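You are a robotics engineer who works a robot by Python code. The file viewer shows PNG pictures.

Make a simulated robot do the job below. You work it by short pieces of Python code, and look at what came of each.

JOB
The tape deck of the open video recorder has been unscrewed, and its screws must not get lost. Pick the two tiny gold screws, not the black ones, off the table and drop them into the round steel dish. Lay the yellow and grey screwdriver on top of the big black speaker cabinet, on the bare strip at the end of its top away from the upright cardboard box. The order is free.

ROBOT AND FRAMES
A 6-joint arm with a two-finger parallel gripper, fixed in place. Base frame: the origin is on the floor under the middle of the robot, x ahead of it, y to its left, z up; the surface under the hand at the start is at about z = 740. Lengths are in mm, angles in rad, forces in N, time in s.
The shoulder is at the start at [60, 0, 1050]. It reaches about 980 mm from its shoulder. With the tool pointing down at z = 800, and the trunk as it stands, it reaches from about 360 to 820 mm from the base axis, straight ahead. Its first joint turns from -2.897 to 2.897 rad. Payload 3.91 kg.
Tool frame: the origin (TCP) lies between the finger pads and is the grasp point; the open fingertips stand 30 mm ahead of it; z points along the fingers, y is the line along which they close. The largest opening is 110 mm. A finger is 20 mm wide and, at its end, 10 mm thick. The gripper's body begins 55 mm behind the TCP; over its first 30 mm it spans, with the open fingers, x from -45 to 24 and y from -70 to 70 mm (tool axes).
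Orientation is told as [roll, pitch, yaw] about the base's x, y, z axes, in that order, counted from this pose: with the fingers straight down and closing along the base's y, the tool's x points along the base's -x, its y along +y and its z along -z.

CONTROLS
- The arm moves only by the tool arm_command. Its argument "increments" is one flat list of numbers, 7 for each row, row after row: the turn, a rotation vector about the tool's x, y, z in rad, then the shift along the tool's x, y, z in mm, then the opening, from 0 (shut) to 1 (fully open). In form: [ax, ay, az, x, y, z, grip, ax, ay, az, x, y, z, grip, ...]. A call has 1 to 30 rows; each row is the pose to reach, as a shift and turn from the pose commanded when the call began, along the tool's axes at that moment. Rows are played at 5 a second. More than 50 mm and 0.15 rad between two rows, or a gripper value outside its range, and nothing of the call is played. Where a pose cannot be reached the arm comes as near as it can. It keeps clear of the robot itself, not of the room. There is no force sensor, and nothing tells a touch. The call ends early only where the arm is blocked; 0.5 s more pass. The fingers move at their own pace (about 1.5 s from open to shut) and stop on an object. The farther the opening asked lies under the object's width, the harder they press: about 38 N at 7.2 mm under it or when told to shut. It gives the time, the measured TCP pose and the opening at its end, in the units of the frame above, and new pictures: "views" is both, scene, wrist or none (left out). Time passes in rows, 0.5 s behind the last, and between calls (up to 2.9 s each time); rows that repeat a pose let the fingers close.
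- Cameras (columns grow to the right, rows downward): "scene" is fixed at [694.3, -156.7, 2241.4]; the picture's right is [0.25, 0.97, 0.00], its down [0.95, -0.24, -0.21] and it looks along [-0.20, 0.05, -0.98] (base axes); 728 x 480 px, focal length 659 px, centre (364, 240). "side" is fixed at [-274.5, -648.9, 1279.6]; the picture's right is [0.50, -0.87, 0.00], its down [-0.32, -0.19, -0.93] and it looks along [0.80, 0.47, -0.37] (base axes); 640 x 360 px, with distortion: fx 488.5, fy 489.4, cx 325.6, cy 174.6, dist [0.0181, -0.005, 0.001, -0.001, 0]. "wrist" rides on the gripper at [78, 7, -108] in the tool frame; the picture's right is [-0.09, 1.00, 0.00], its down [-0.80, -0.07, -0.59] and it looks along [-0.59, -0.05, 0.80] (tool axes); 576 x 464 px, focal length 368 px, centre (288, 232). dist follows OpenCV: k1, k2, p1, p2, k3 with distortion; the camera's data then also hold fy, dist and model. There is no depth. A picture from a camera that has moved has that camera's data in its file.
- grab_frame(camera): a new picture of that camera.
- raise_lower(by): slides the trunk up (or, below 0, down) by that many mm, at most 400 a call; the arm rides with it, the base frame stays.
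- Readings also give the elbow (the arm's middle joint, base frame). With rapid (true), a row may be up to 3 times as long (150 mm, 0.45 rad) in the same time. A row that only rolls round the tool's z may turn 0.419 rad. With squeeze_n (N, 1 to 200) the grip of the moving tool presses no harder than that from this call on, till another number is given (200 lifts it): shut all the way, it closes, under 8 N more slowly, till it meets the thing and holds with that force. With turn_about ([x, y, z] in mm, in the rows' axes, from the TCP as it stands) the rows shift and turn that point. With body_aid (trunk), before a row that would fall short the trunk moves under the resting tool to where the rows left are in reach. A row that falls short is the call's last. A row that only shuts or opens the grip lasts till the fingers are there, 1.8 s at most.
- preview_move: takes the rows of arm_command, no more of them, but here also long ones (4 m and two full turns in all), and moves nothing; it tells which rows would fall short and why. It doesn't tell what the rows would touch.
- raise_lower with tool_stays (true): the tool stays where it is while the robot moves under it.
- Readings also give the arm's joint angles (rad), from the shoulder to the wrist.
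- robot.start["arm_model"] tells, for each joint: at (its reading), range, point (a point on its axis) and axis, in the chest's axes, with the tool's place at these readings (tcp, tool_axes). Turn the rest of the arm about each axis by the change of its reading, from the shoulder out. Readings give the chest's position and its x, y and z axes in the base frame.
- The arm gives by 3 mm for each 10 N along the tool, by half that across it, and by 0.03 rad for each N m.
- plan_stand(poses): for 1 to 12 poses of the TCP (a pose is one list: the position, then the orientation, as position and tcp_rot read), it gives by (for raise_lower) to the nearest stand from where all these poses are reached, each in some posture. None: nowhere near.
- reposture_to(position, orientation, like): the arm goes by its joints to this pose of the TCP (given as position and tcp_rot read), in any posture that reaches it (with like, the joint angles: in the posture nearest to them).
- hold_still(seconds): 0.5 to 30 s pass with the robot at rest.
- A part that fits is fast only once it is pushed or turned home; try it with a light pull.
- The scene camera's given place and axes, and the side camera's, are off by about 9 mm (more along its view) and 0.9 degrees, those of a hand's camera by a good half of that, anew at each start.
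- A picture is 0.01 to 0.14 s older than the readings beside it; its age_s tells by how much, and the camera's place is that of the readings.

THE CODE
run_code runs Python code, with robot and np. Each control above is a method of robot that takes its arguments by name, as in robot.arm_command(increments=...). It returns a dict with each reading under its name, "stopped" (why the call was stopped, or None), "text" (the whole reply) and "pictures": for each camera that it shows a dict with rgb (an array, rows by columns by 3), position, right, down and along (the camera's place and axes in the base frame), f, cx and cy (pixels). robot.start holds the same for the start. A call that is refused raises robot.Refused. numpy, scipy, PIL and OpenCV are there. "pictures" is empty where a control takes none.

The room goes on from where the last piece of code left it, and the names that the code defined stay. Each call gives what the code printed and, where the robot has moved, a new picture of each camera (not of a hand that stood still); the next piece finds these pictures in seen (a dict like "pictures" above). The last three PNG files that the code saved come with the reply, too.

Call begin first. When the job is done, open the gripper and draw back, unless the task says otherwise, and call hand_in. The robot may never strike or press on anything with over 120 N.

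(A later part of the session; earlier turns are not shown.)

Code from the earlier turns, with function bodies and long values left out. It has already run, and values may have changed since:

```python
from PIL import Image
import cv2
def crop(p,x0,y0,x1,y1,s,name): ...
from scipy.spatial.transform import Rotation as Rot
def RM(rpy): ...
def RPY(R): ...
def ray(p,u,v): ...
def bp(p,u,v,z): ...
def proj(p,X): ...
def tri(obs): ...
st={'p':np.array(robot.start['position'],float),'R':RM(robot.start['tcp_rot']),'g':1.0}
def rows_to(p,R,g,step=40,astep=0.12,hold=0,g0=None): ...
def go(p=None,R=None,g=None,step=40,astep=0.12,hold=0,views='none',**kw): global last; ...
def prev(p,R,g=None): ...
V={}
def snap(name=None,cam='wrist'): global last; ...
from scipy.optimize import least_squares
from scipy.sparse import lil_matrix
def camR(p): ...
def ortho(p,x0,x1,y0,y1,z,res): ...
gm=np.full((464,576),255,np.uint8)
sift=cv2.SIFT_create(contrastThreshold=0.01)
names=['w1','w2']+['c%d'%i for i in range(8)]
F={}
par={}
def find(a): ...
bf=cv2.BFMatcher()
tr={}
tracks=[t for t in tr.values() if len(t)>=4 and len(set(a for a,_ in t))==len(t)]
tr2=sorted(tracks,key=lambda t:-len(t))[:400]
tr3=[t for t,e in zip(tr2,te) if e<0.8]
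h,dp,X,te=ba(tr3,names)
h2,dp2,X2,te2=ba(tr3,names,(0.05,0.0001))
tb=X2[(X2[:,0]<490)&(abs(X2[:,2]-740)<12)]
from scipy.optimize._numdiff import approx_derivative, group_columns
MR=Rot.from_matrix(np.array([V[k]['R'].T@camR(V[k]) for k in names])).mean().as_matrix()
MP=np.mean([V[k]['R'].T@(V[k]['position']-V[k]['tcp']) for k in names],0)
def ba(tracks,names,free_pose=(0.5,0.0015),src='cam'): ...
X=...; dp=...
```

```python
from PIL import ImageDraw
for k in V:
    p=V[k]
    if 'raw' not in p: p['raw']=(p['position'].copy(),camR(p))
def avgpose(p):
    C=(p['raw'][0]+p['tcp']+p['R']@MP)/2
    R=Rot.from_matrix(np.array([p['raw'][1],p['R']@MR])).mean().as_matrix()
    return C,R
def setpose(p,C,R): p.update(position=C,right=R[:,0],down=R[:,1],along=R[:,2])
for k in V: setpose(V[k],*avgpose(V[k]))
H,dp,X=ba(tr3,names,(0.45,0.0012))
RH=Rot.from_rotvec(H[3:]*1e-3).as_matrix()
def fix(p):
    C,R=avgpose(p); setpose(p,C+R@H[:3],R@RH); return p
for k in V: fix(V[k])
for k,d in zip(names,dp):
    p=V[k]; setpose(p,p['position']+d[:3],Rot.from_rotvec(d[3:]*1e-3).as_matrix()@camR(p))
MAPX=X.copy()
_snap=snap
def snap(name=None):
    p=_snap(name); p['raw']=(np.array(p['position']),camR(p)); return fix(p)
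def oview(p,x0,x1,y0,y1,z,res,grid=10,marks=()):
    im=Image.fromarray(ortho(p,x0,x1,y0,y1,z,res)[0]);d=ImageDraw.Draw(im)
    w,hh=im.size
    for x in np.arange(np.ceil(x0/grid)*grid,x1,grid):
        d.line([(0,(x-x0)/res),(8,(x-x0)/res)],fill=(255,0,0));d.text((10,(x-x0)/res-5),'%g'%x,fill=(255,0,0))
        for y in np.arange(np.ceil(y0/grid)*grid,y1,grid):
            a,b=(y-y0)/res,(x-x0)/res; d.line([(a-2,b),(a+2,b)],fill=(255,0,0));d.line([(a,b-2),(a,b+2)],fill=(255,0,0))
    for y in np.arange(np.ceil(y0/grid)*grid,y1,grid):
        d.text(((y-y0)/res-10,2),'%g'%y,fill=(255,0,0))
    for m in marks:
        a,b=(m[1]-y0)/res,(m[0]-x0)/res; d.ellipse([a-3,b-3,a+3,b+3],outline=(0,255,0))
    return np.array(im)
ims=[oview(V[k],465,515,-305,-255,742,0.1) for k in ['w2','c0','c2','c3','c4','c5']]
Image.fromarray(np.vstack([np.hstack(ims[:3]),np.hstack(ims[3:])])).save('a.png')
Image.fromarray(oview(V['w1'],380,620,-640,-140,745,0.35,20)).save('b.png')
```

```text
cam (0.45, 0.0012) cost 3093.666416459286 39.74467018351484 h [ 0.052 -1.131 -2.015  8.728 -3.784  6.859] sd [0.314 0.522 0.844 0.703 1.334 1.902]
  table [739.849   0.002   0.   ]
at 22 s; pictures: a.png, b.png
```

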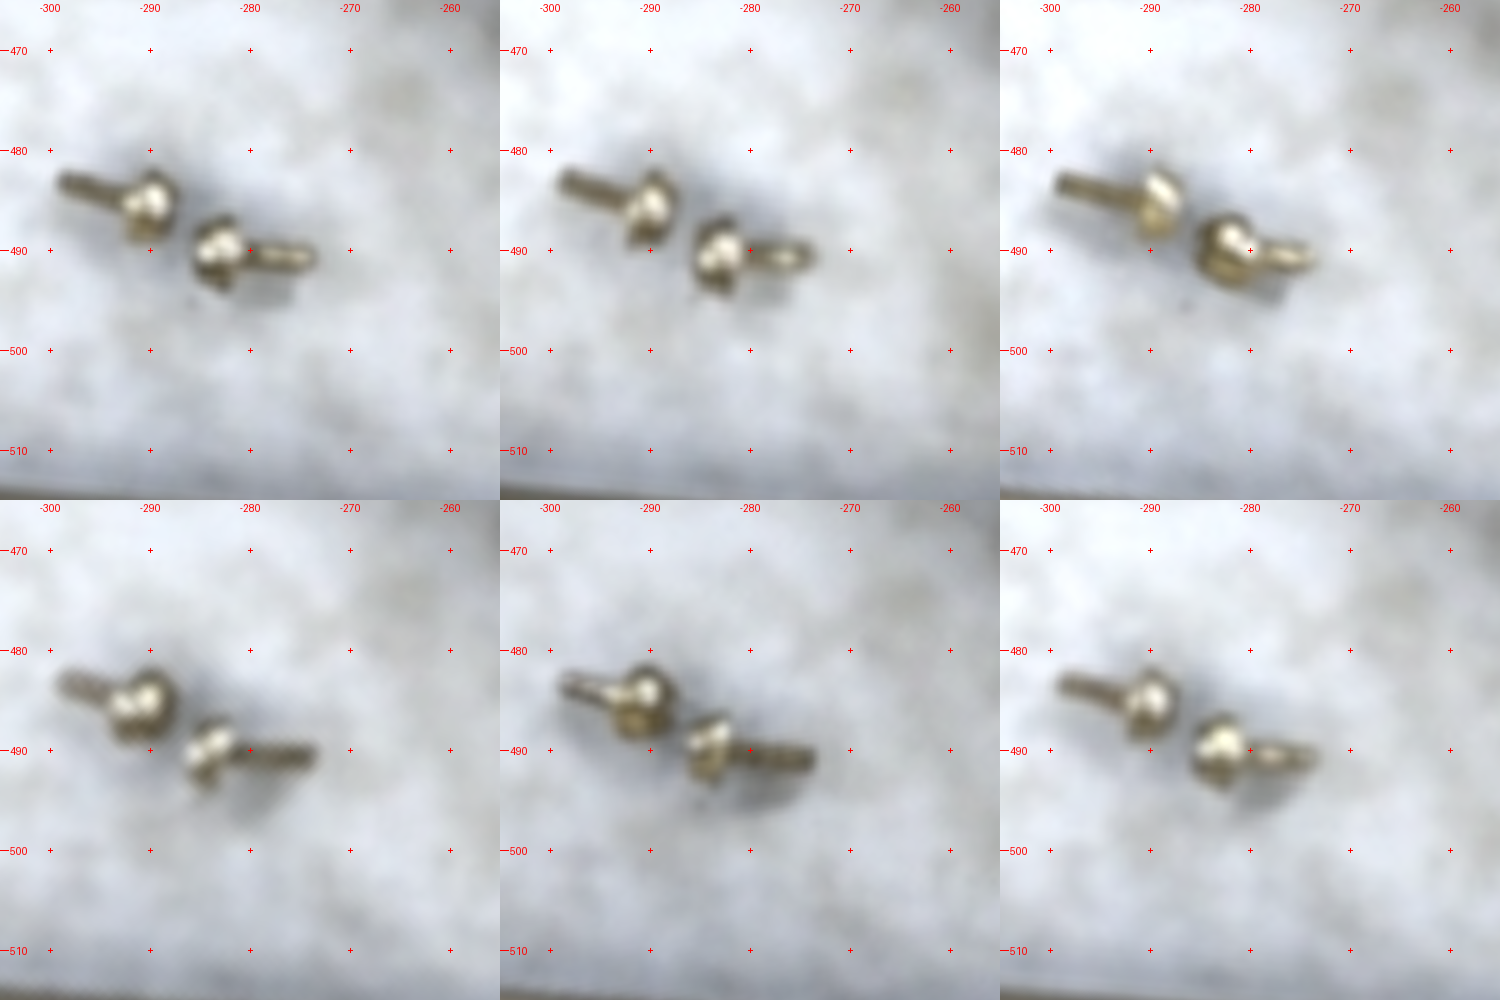

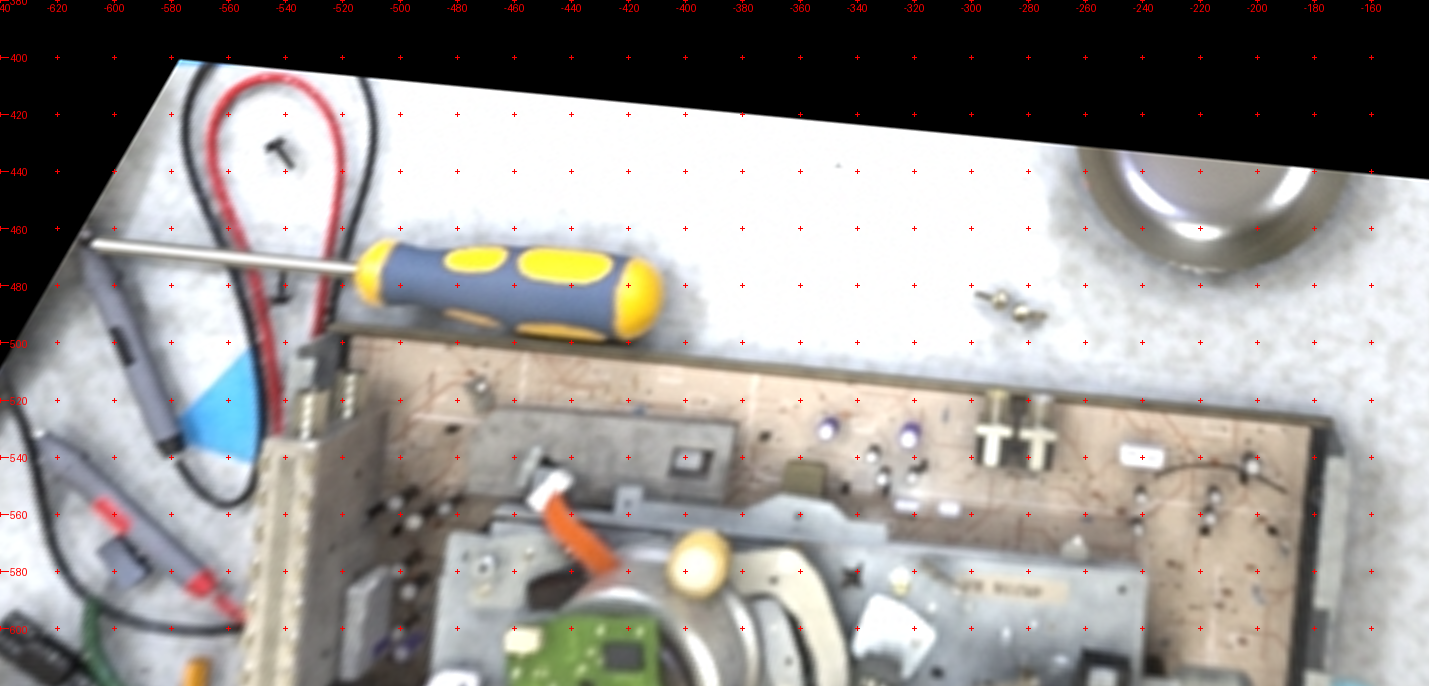

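```python
r=go([485,-295,860],RM([0,0,np.pi/2]),g=0.16,hold=2)
r=go([485,-295,815],hold=3)
p=snap('h1')
print(r['text'])
def tool2px(p,t): return proj(p,p['tcp']+p['R']@np.array(t,float))
def toolview(p,name,box=(208,110,368,290),s=6,extra=()):
    x0,y0,x1,y1=box
    im=Image.fromarray(p['rgb']).crop(box).resize(((x1-x0)*s,(y1-y0)*s),Image.BICUBIC);d=ImageDraw.Draw(im)
    w=p['width']/2
    f=lambda q:((q[0]-x0)*s,(q[1]-y0)*s)
    for sg in (-1,1):
        pts=[f(tool2px(p,t)) for t in [(10,sg*w,0),(10,sg*w,30),(-10,sg*w,30),(-10,sg*w,0)]]
        d.line(pts,fill=(255,0,0))
        d.line([f(tool2px(p,t)) for t in [(10,sg*w,30),(10,sg*(w+10),30),(10,sg*(w+10),0)]],fill=(255,255,0))
    for e in extra:
        a,b=f(proj(p,e)); d.ellipse([a-3,b-3,a+3,b+3],outline=(0,255,0))
    im.save(name)
toolview(p,'a.png',extra=[(485.5,-290,743),(490.3,-283,743)])
sd=robot.grab_frame(camera='side')['pictures']['side']
crop(sd,290,150,450,300,6,'b.png')
```

```text
t 25.0 pos [486.3, -293.5, 858.9] err [ 1.3  1.5 -1.1] aerr [ 0.005 -0.    -0.001] w 17.0 stopped None
t 26.1 pos [485.8, -294.2, 812.6] err [ 0.8  0.8 -2.4] aerr [ 0.005 -0.    -0.003] w 17.0 stopped None
clock: 26.1
position: [485.8, -294.2, 812.6]
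tcp_rot: [0.0, -0.005, 1.568]
width: 17.0
joint angles: [0.606, 0.742, 0.0, 1.873, 0.009, 0.529, -2.183]
elbow: [307.3, -170.8, 1317.8]
joints allow a turn about the tool's z of: [5.061, -0.698]
trunk travel left (down, up): [-475.0, 135.0]
chest position: [1.3, 0.8, 1049.1]
chest axes: [[1.0, 0.0, -0.0003], [0.0, 1.0, 0.0001], [0.0003, -0.0001, 1.0]]
at 26 s; pictures: scene, wrist, side, a.png, b.png
```

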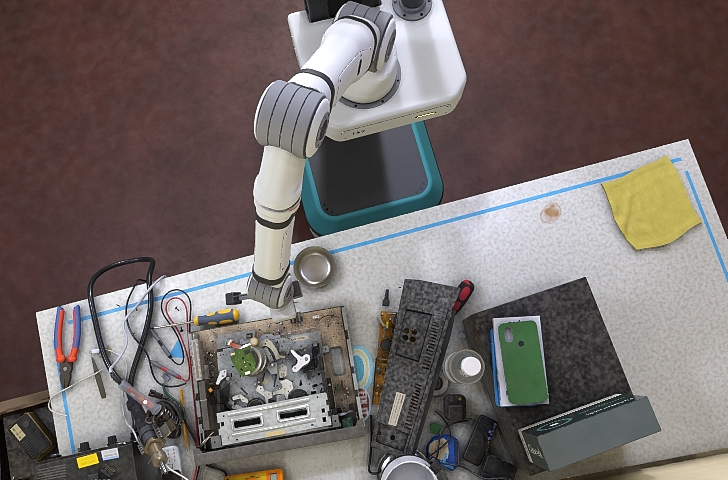

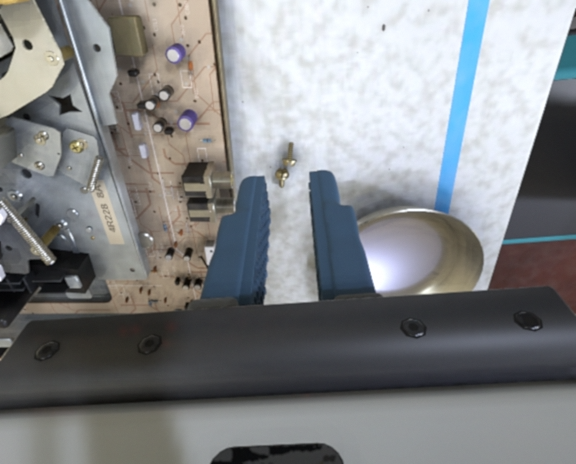

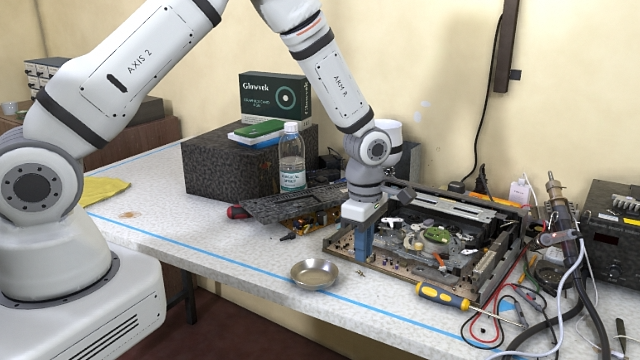

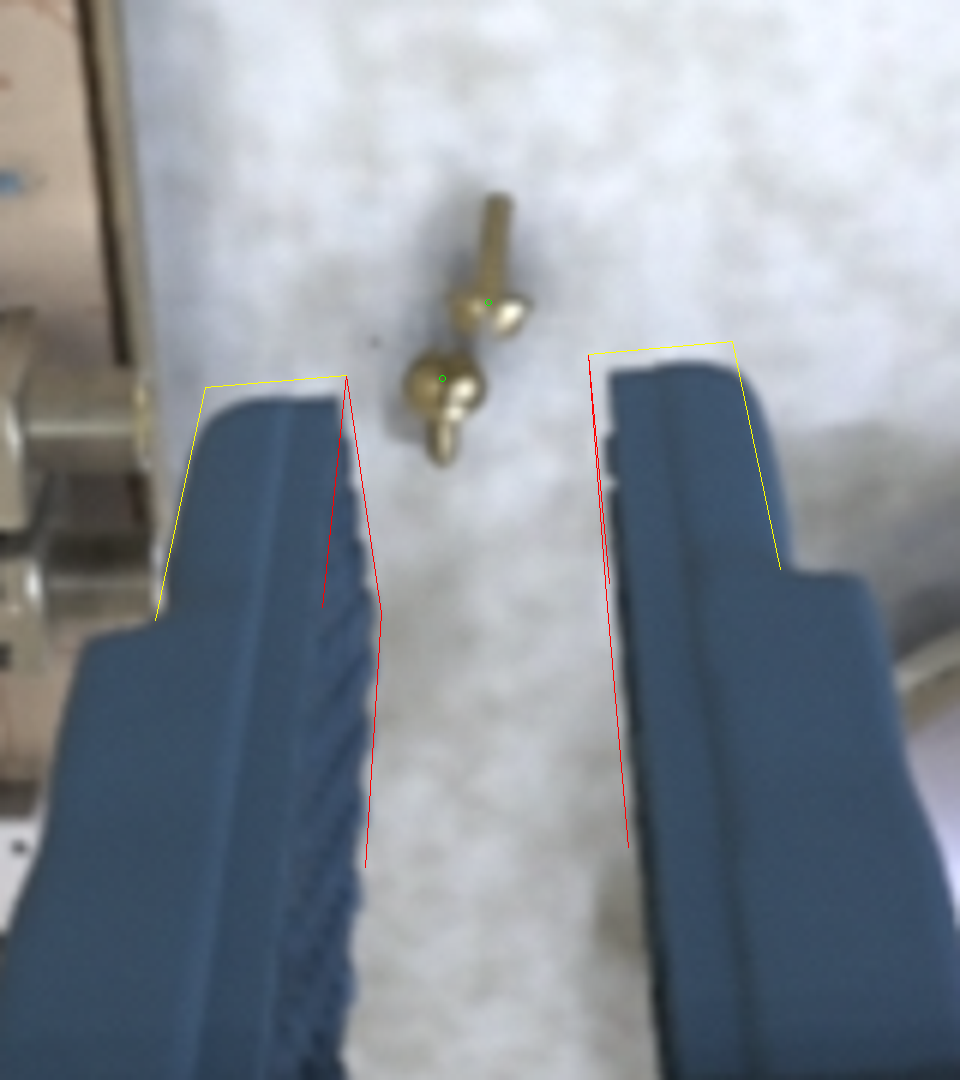

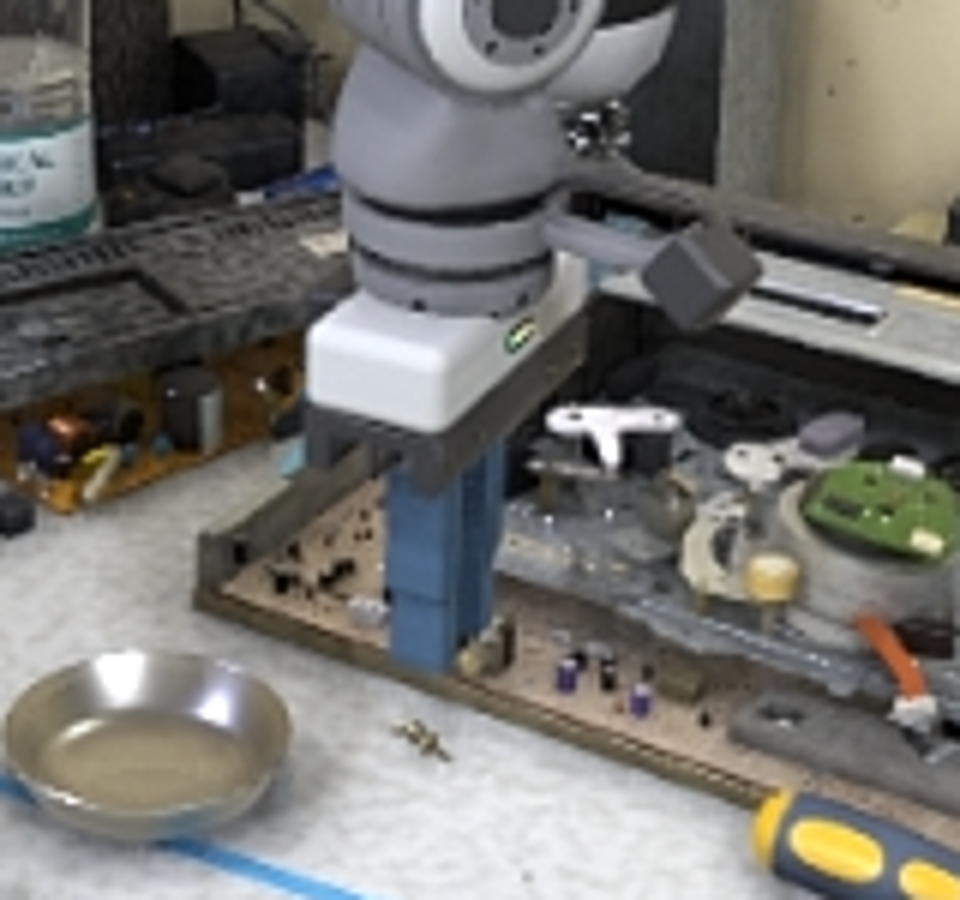

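```python
MD=[];MI=[]
# map of all tracks with >=3 views, using adjusted poses
MX=[]
for t in tr.values():
    if len(t)<3 or len(set(a for a,_ in t))!=len(t): continue
    Xp,e=tri([(V[a],*F[a][1][i]) for a,i in t])
    if max(e)>0.35: continue
    for a,i in t: MD.append(F[a][2][i]);MI.append(len(MX))
    MX.append(Xp)
MD=np.array(MD);MI=np.array(MI);MX=np.array(MX);print(len(MX))
CMP=MP+MR@H[:3];CMR=MR@RH
def loc(p):
    im,u,v=ortho(p,330,680,-520,-80,745,0.5)
    m=np.full((464,576),255,np.uint8);m[290:]=0
    m=cv2.remap(m,u.astype('f4'),v.astype('f4'),cv2.INTER_NEAREST); m=cv2.erode(m,np.ones((9,9),np.uint8))
    kp,de=sift.detectAndCompute(cv2.cvtColor(im,cv2.COLOR_RGB2GRAY),m)
    pts=np.array([q.pt for q in kp])-0.25
    Xo=np.c_[330+pts[:,1]*0.5,-520+pts[:,0]*0.5,np.full(len(pts),745.)]
    A=[];B=[]
    for mm in bf.match(de,MD):
        uv=proj(p,Xo[mm.queryIdx]);Xm=MX[MI[mm.trainIdx]]
        if mm.distance<220 and np.linalg.norm(proj(p,Xm)-uv)<8: A.append(Xm);B.append(uv)
    A=np.array(A);B=np.array(B);C0=p['position'];Rc=camR(p)
    def res(x):
        d=(A-C0-x[:3])@(Rot.from_rotvec(x[3:]*1e-3).as_matrix()@Rc)
        return ((np.array([288,232])+367.9*d[:,:2]/d[:,2:]-B)/0.3).ravel()
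    s=least_squares(res,np.zeros(6),loss='soft_l1');s=least_squares(res,s.x,loss='cauchy')
    Rn=Rot.from_rotvec(s.x[3:]*1e-3).as_matrix()@Rc
    setpose(p,C0+s.x[:3],Rn)
    Rt=Rn@CMR.T; tcp=p['position']-Rt@CMP
    print('loc n',len(A),'med',np.median(abs(res(s.x)))*0.3,'tcp',tcp,'read',p['tcp'],'rpy',RPY(Rt),'tip',tcp+30*Rt[:,2])
    p['tcp']=tcp;p['R']=Rt
    return p
loc(V['h1'])
yawA=1.36;ax=np.array([np.cos(yawA),np.sin(yawA),0])
flA=np.array([485.3,-291,0])
tA=flA-5.0*ax;print(tA)
r=go([tA[0],tA[1],790],RM([0,0,yawA]),g=0.14,step=10,hold=2)
r=go([tA[0],tA[1],779],step=5,hold=2)
p=loc(snap('h2'))
toolview(p,'a.png',extra=[(485.5,-290,743),(490.3,-283,743)])
```

```text
1012
loc n 176 med 0.14321109706635582 tcp [ 485.391 -293.742  813.194] read [ 485.8 -294.2  812.6] rpy [ 0.001 -0.004  1.57 ] tip [ 485.367 -293.613  783.194]
[ 484.254 -295.889    0.   ]
t 27.2 pos [486.2, -294.6, 788.8] err [ 1.9  1.3 -1.2] aerr [-0.003  0.004 -0.002] w 15.1 stopped None
t 28.3 pos [485.0, -294.1, 779.2] err [0.7 1.8 0.2] aerr [-0.003  0.004 -0.002] w 15.1 stopped None
loc n 74 med 0.22829215070436248 tcp [ 484.636 -294.99   778.335] read [ 485.  -294.1  779.2] rpy [0.002 0.002 1.359] tip [ 484.561 -295.028  748.335]
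at 28 s; pictures: scene, wrist, side, a.png
```

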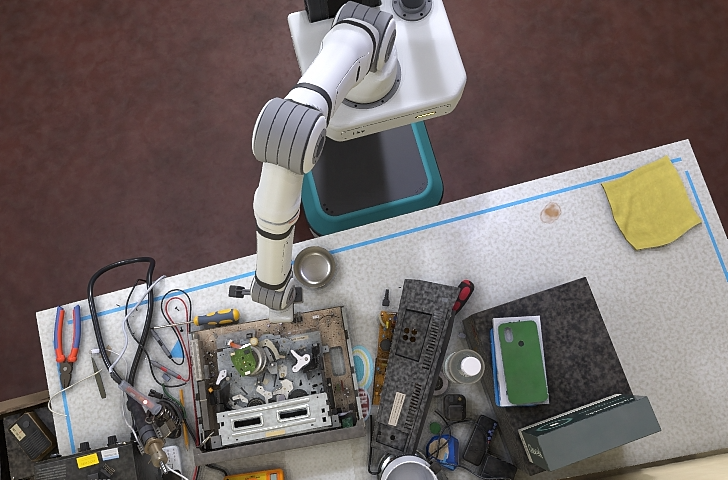

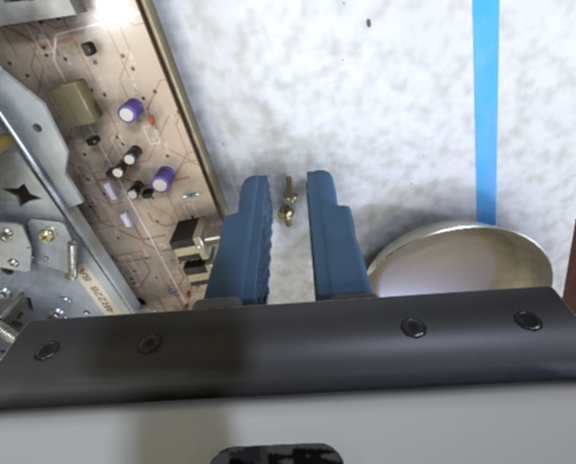

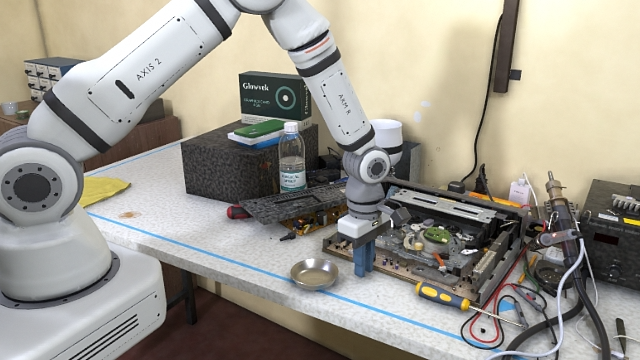

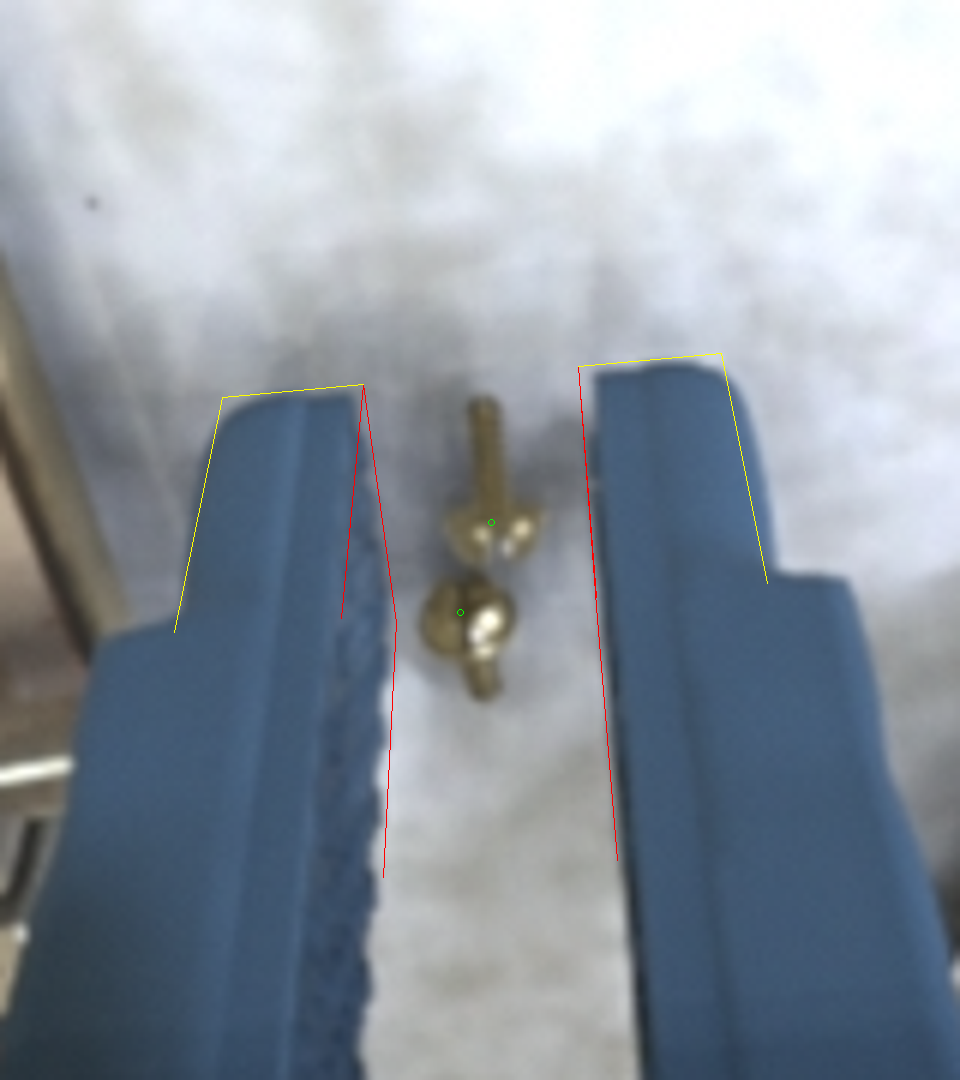

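```python
q=st['p']-0.8*ax
r=go([q[0],q[1],773],step=3,hold=2)
p=loc(snap('h3'))
r=go([q[0],q[1],771],step=1,hold=2)
p=loc(snap('h4'))
toolview(p,'a.png',extra=[(485.5,-290,743),(490.3,-283,743)])
```

```text
t 29.4 pos [483.8, -295.5, 772.4] err [-0.3  1.2 -0.6] aerr [-0.003  0.004 -0.002] w 15.1 stopped None
loc n 110 med 0.1710526716643841 tcp [ 483.789 -295.973  773.007] read [ 483.8 -295.5  772.4] rpy [0.003 0.002 1.359] tip [ 483.674 -296.018  743.008]
t 30.3 pos [485.4, -296.4, 772.0] err [1.3 0.3 1. ] aerr [-0.003  0.004 -0.002] w 15.1 stopped None
loc n 107 med 0.21797154438930022 tcp [ 483.99  -297.068  771.238] read [ 485.4 -296.4  772. ] rpy [0.003 0.003 1.359] tip [ 483.888 -297.14   741.238]
at 30 s; pictures: scene, wrist, side, a.png
```

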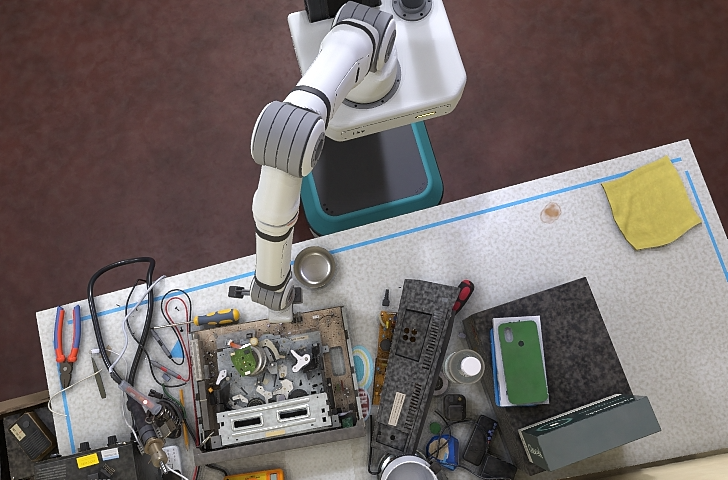

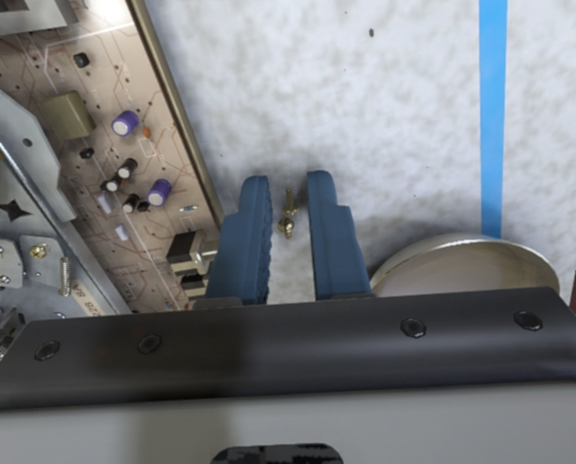

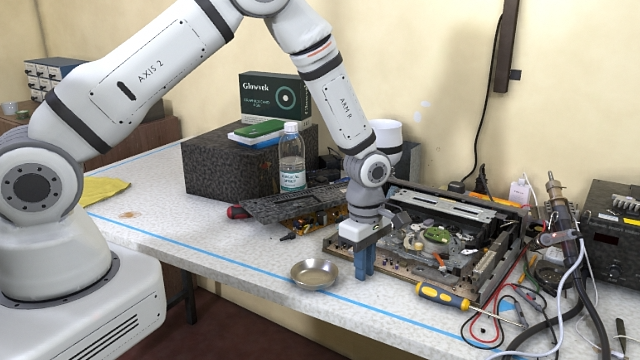

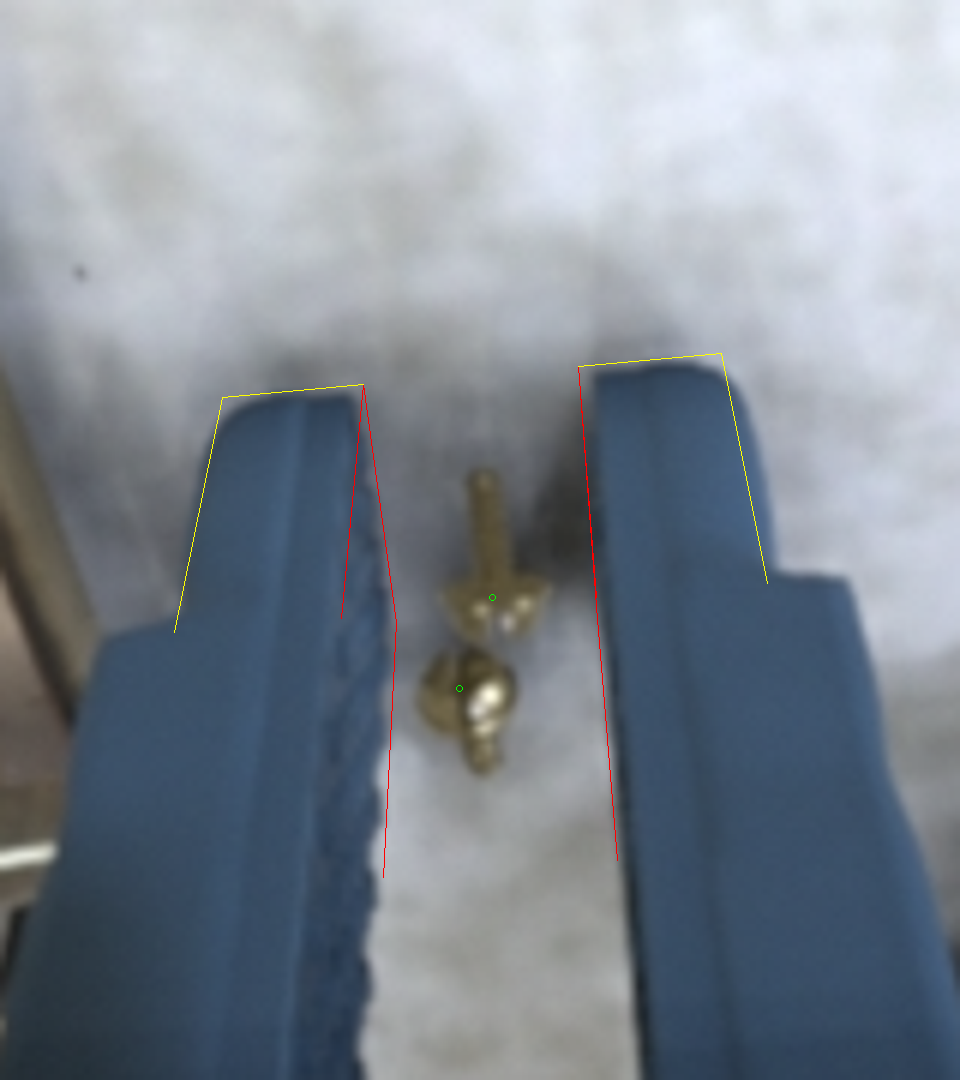

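```python
q=st['p']+1.2*ax
r=go([q[0],q[1],770.1],step=1,hold=2)
p=loc(snap('h5'))
r=go(g=0.0,hold=6,squeeze_n=7)
p=loc(snap('h6'))
toolview(p,'a.png',extra=[(485.5,-290,743),(490.3,-283,743)])
```

```text
t 31.2 pos [484.2, -295.6, 770.3] err [-0.1 -0.1  0.2] aerr [-0.003  0.002 -0.   ] w 15.0 stopped None
loc n 105 med 0.2087742738363616 tcp [ 484.356 -296.026  770.028] read [ 484.2 -295.6  770.3] rpy [0.002 0.002 1.359] tip [ 484.294 -296.071  740.028]
t 33.4 pos [484.6, -295.7, 770.3] err [ 0.3 -0.2  0.2] aerr [-0.     0.003 -0.001] w 6.5 stopped None
loc n 115 med 0.19138940349664327 tcp [ 484.776 -296.164  769.974] read [ 484.6 -295.7  770.3] rpy [ 0.003 -0.     1.36 ] tip [ 484.7   -296.137  739.974]
at 33 s; pictures: scene, wrist, side, a.png
```

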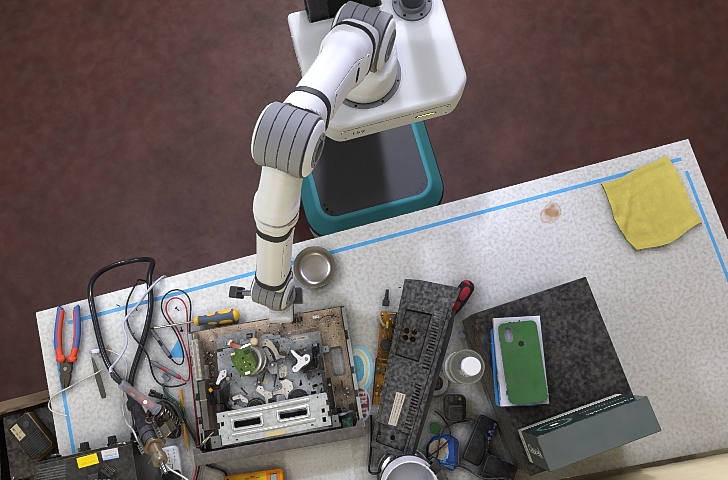

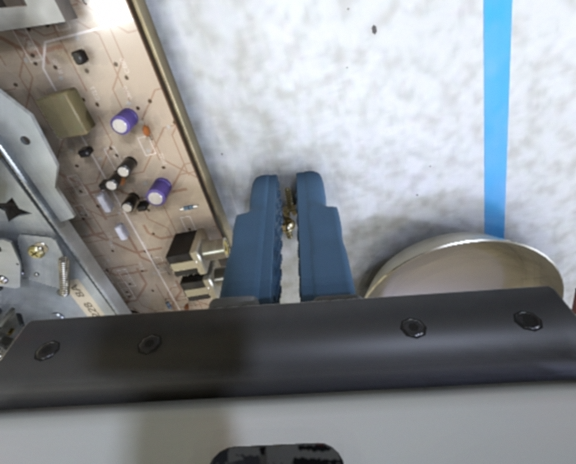

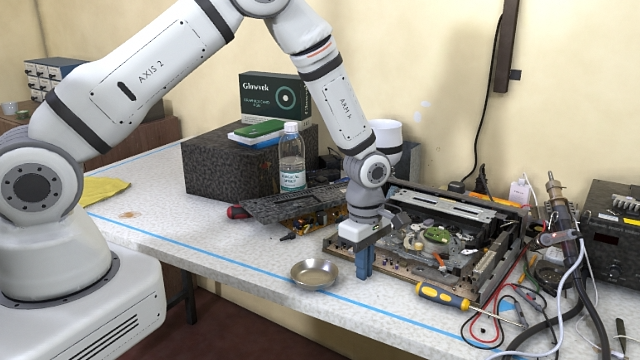

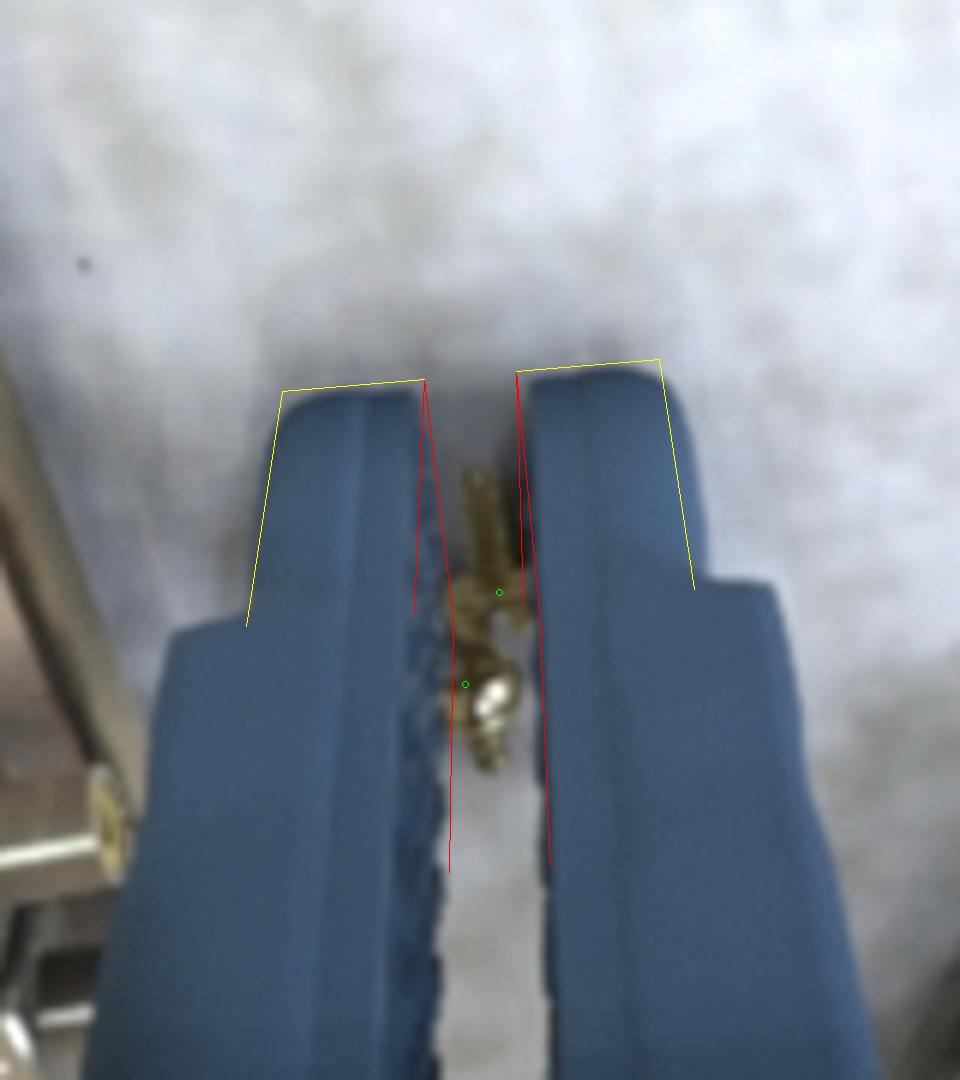

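```python
q=st['p']
r=go([q[0],q[1],778],step=2,hold=1)
r=go([q[0],q[1],800],step=6,hold=2)
p=loc(snap('h7'))
toolview(p,'a.png',extra=[(485.5,-290,743),(490.3,-283,743)])
ims=[oview(V[k],360,490,-280,-150,762,0.26,10) for k in ['c0','c1','c2','c5','c6','c7']]
Image.fromarray(np.vstack([np.hstack(ims[:3]),np.hstack(ims[3:])])).save('b.png')
```

```text
t 34.6 pos [484.6, -294.0, 778.5] err [0.3 1.5 0.5] aerr [-0.002  0.004 -0.   ] w 6.5 stopped None
t 35.9 pos [484.4, -295.3, 799.1] err [ 0.1  0.2 -0.9] aerr [-0.002  0.004 -0.   ] w 6.5 stopped None
loc n 184 med 0.16642110522526823 tcp [ 484.611 -294.657  799.78 ] read [ 484.4 -295.3  799.1] rpy [0.004 0.002 1.36 ] tip [ 484.486 -294.678  769.78 ]
at 36 s; pictures: scene, wrist, side, a.png, b.png
```

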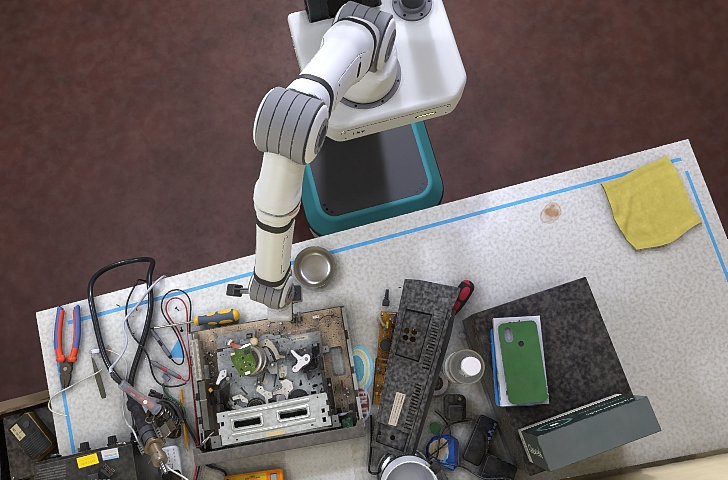

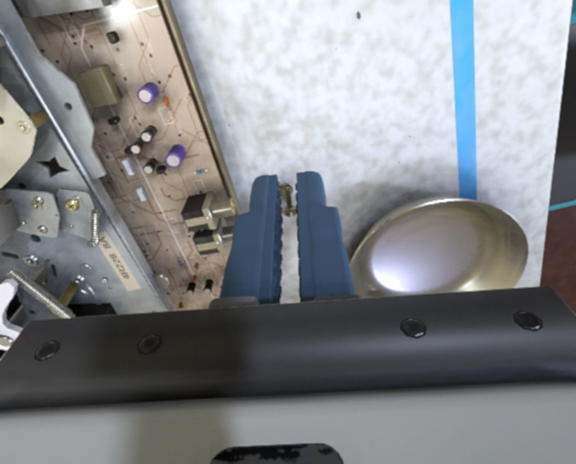

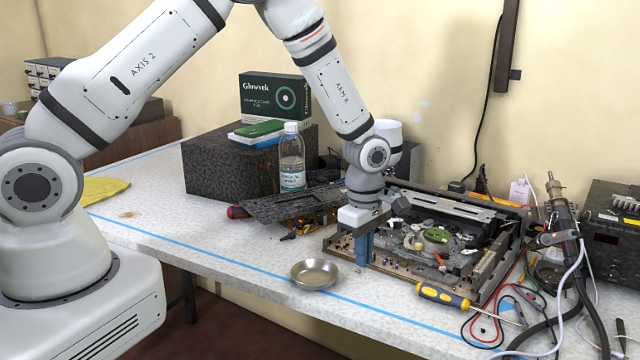

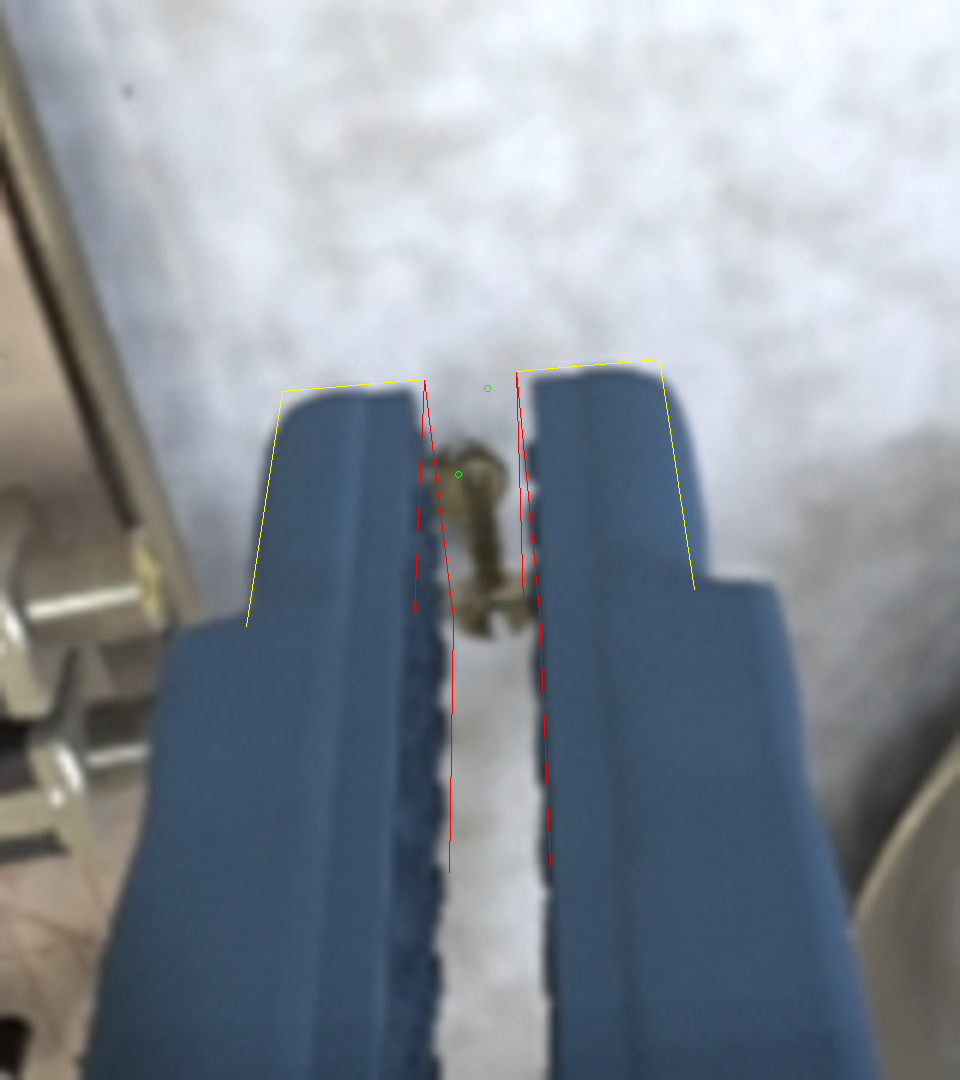

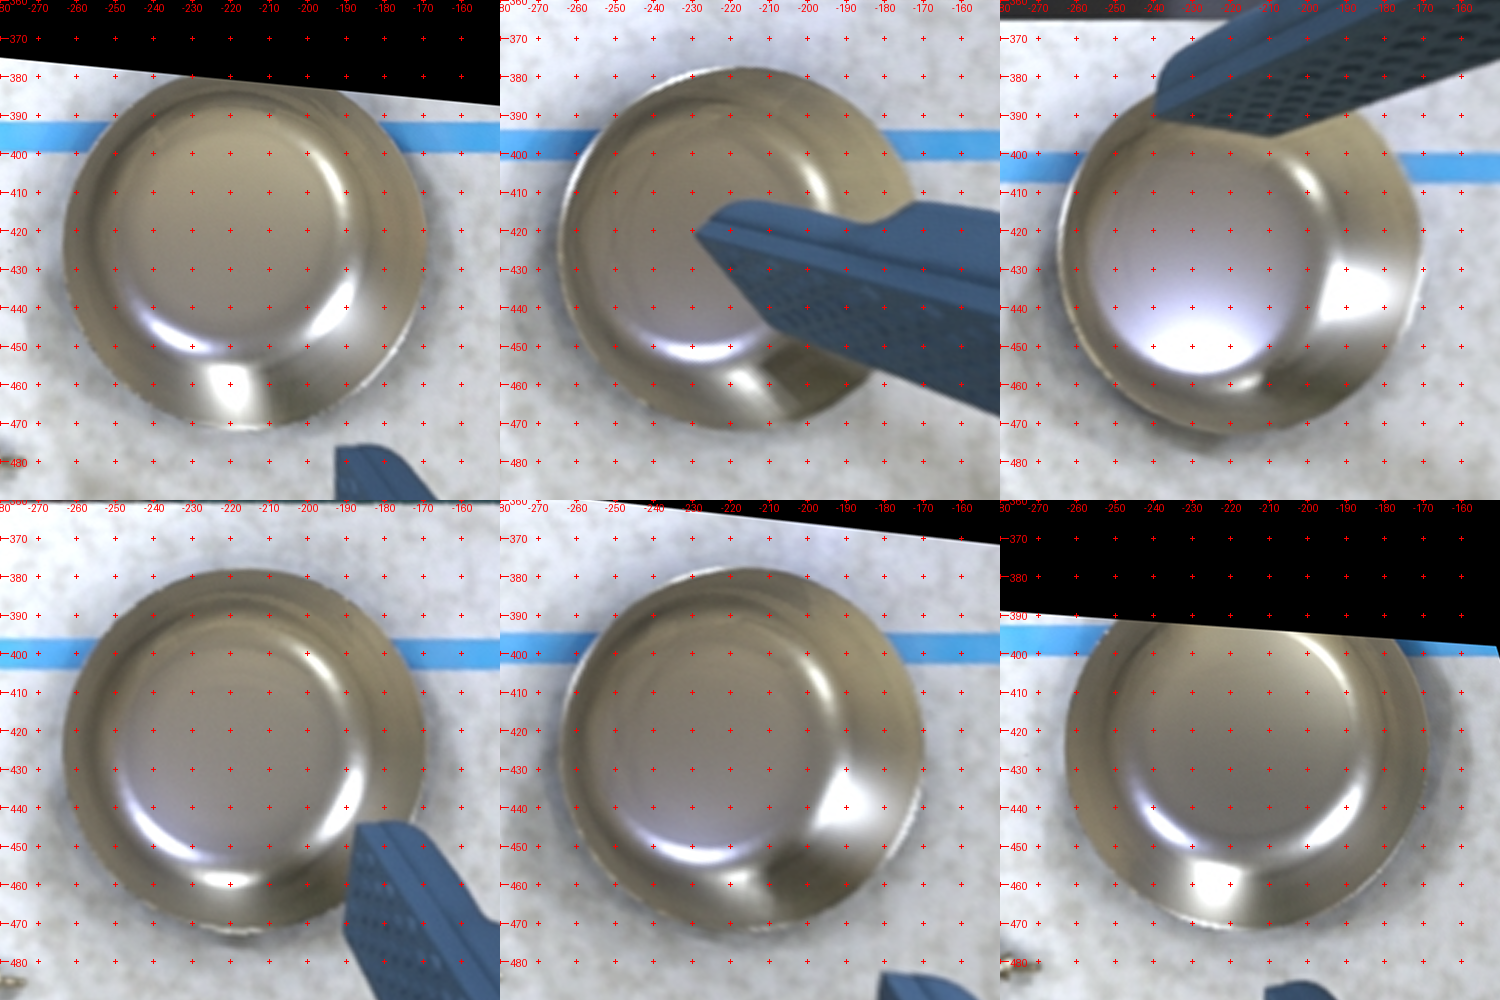

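```python
r=go([484,-295,812],step=10)
r=go([425,-211,812],step=15,hold=1)
r=go([425,-211,778],step=7,hold=2)
p=loc(snap('h8'))
toolview(p,'a.png')
```

```text
t 36.7 pos [484.0, -294.7, 813.3] err [0.  0.3 1.3] aerr [-0.004  0.004 -0.   ] w 6.5 stopped None
t 38.7 pos [424.7, -211.1, 812.6] err [-0.3 -0.1  0.6] aerr [-0.004  0.004 -0.   ] w 6.5 stopped None
t 40.2 pos [425.6, -211.1, 778.0] err [ 0.6 -0.1  0. ] aerr [-0.002  0.004 -0.   ] w 6.5 stopped None
loc n 54 med 0.24717881476476578 tcp [ 425.658 -209.739  777.63 ] read [ 425.6 -211.1  778. ] rpy [0.004 0.002 1.36 ] tip [ 425.524 -209.787  747.63 ]
at 40 s; pictures: scene, wrist, side, a.png
```

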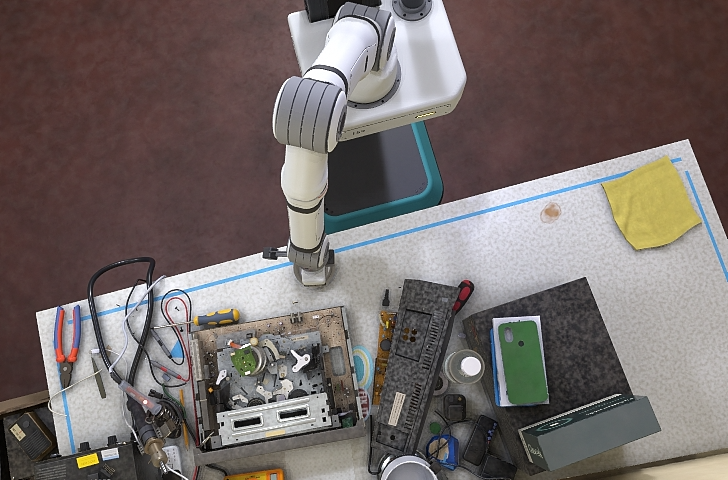

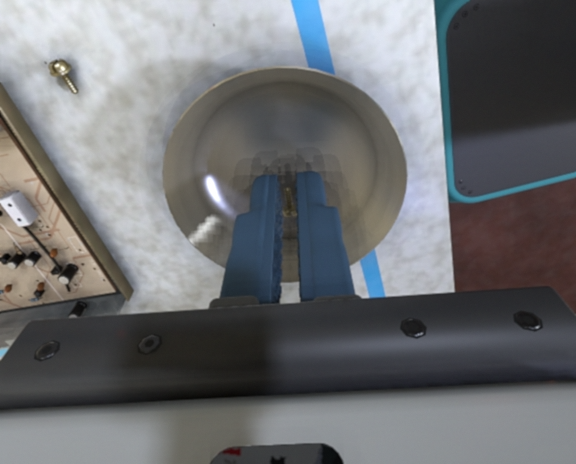

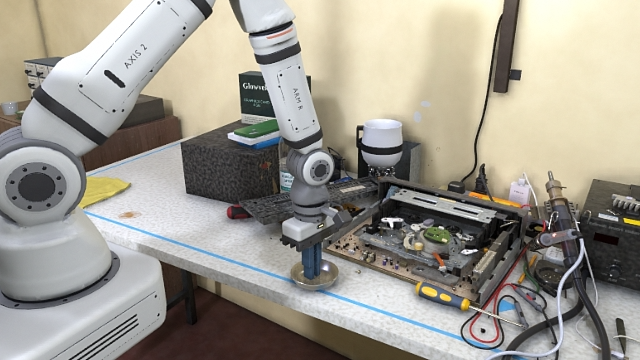

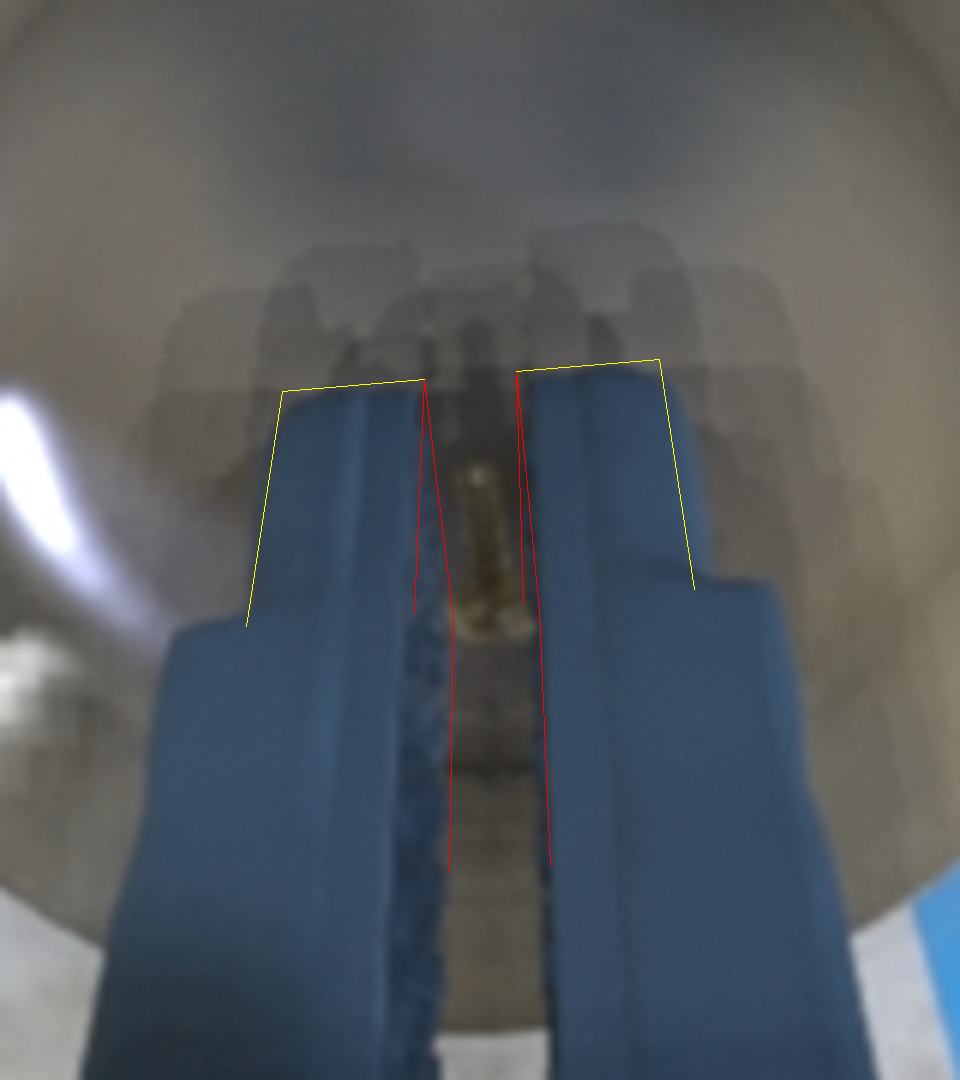

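```python
r=go([425,-211,776],step=2)
r=go(g=0.14,hold=4)
r=go([425,-211,815],step=10,hold=2)
p=loc(snap('h9'))
crop(p,150,60,430,300,4,'a.png')
r=go([489,-283,815],RM([0,0,np.pi/2]),step=25,hold=2)
p=loc(snap('h10'))
Image.fromarray(np.hstack([oview(V[k],465,515,-305,-255,742.5,0.1) for k in ['h8','h9','h10']])).save('b.png')
```

```text
t 40.7 pos [425.1, -210.0, 775.0] err [ 0.1  1.  -1. ] aerr [-0.002  0.006 -0.   ] w 6.5 stopped None
t 42.3 pos [425.2, -210.0, 774.9] err [ 0.2  1.  -1.1] aerr [-0.002  0.004 -0.   ] w 15.7 stopped None
t 43.6 pos [424.8, -210.6, 815.1] err [-0.2  0.4  0.1] aerr [-0.002  0.004 -0.   ] w 15.7 stopped None
loc n 82 med 0.18763178608233488 tcp [ 424.329 -210.614  815.027] read [ 424.8 -210.6  815.1] rpy [0.003 0.002 1.36 ] tip [ 424.215 -210.661  785.027]
t 44.9 pos [487.4, -281.7, 815.9] err [-1.6  1.3  0.9] aerr [ 0.     0.    -0.001] w 15.7 stopped None
loc n 165 med 0.1491878606003496 tcp [ 488.869 -282.367  814.534] read [ 487.4 -281.7  815.9] rpy [ 0.002 -0.001  1.572] tip [ 488.807 -282.326  784.534]
at 45 s; pictures: scene, wrist, side, a.png, b.png
```

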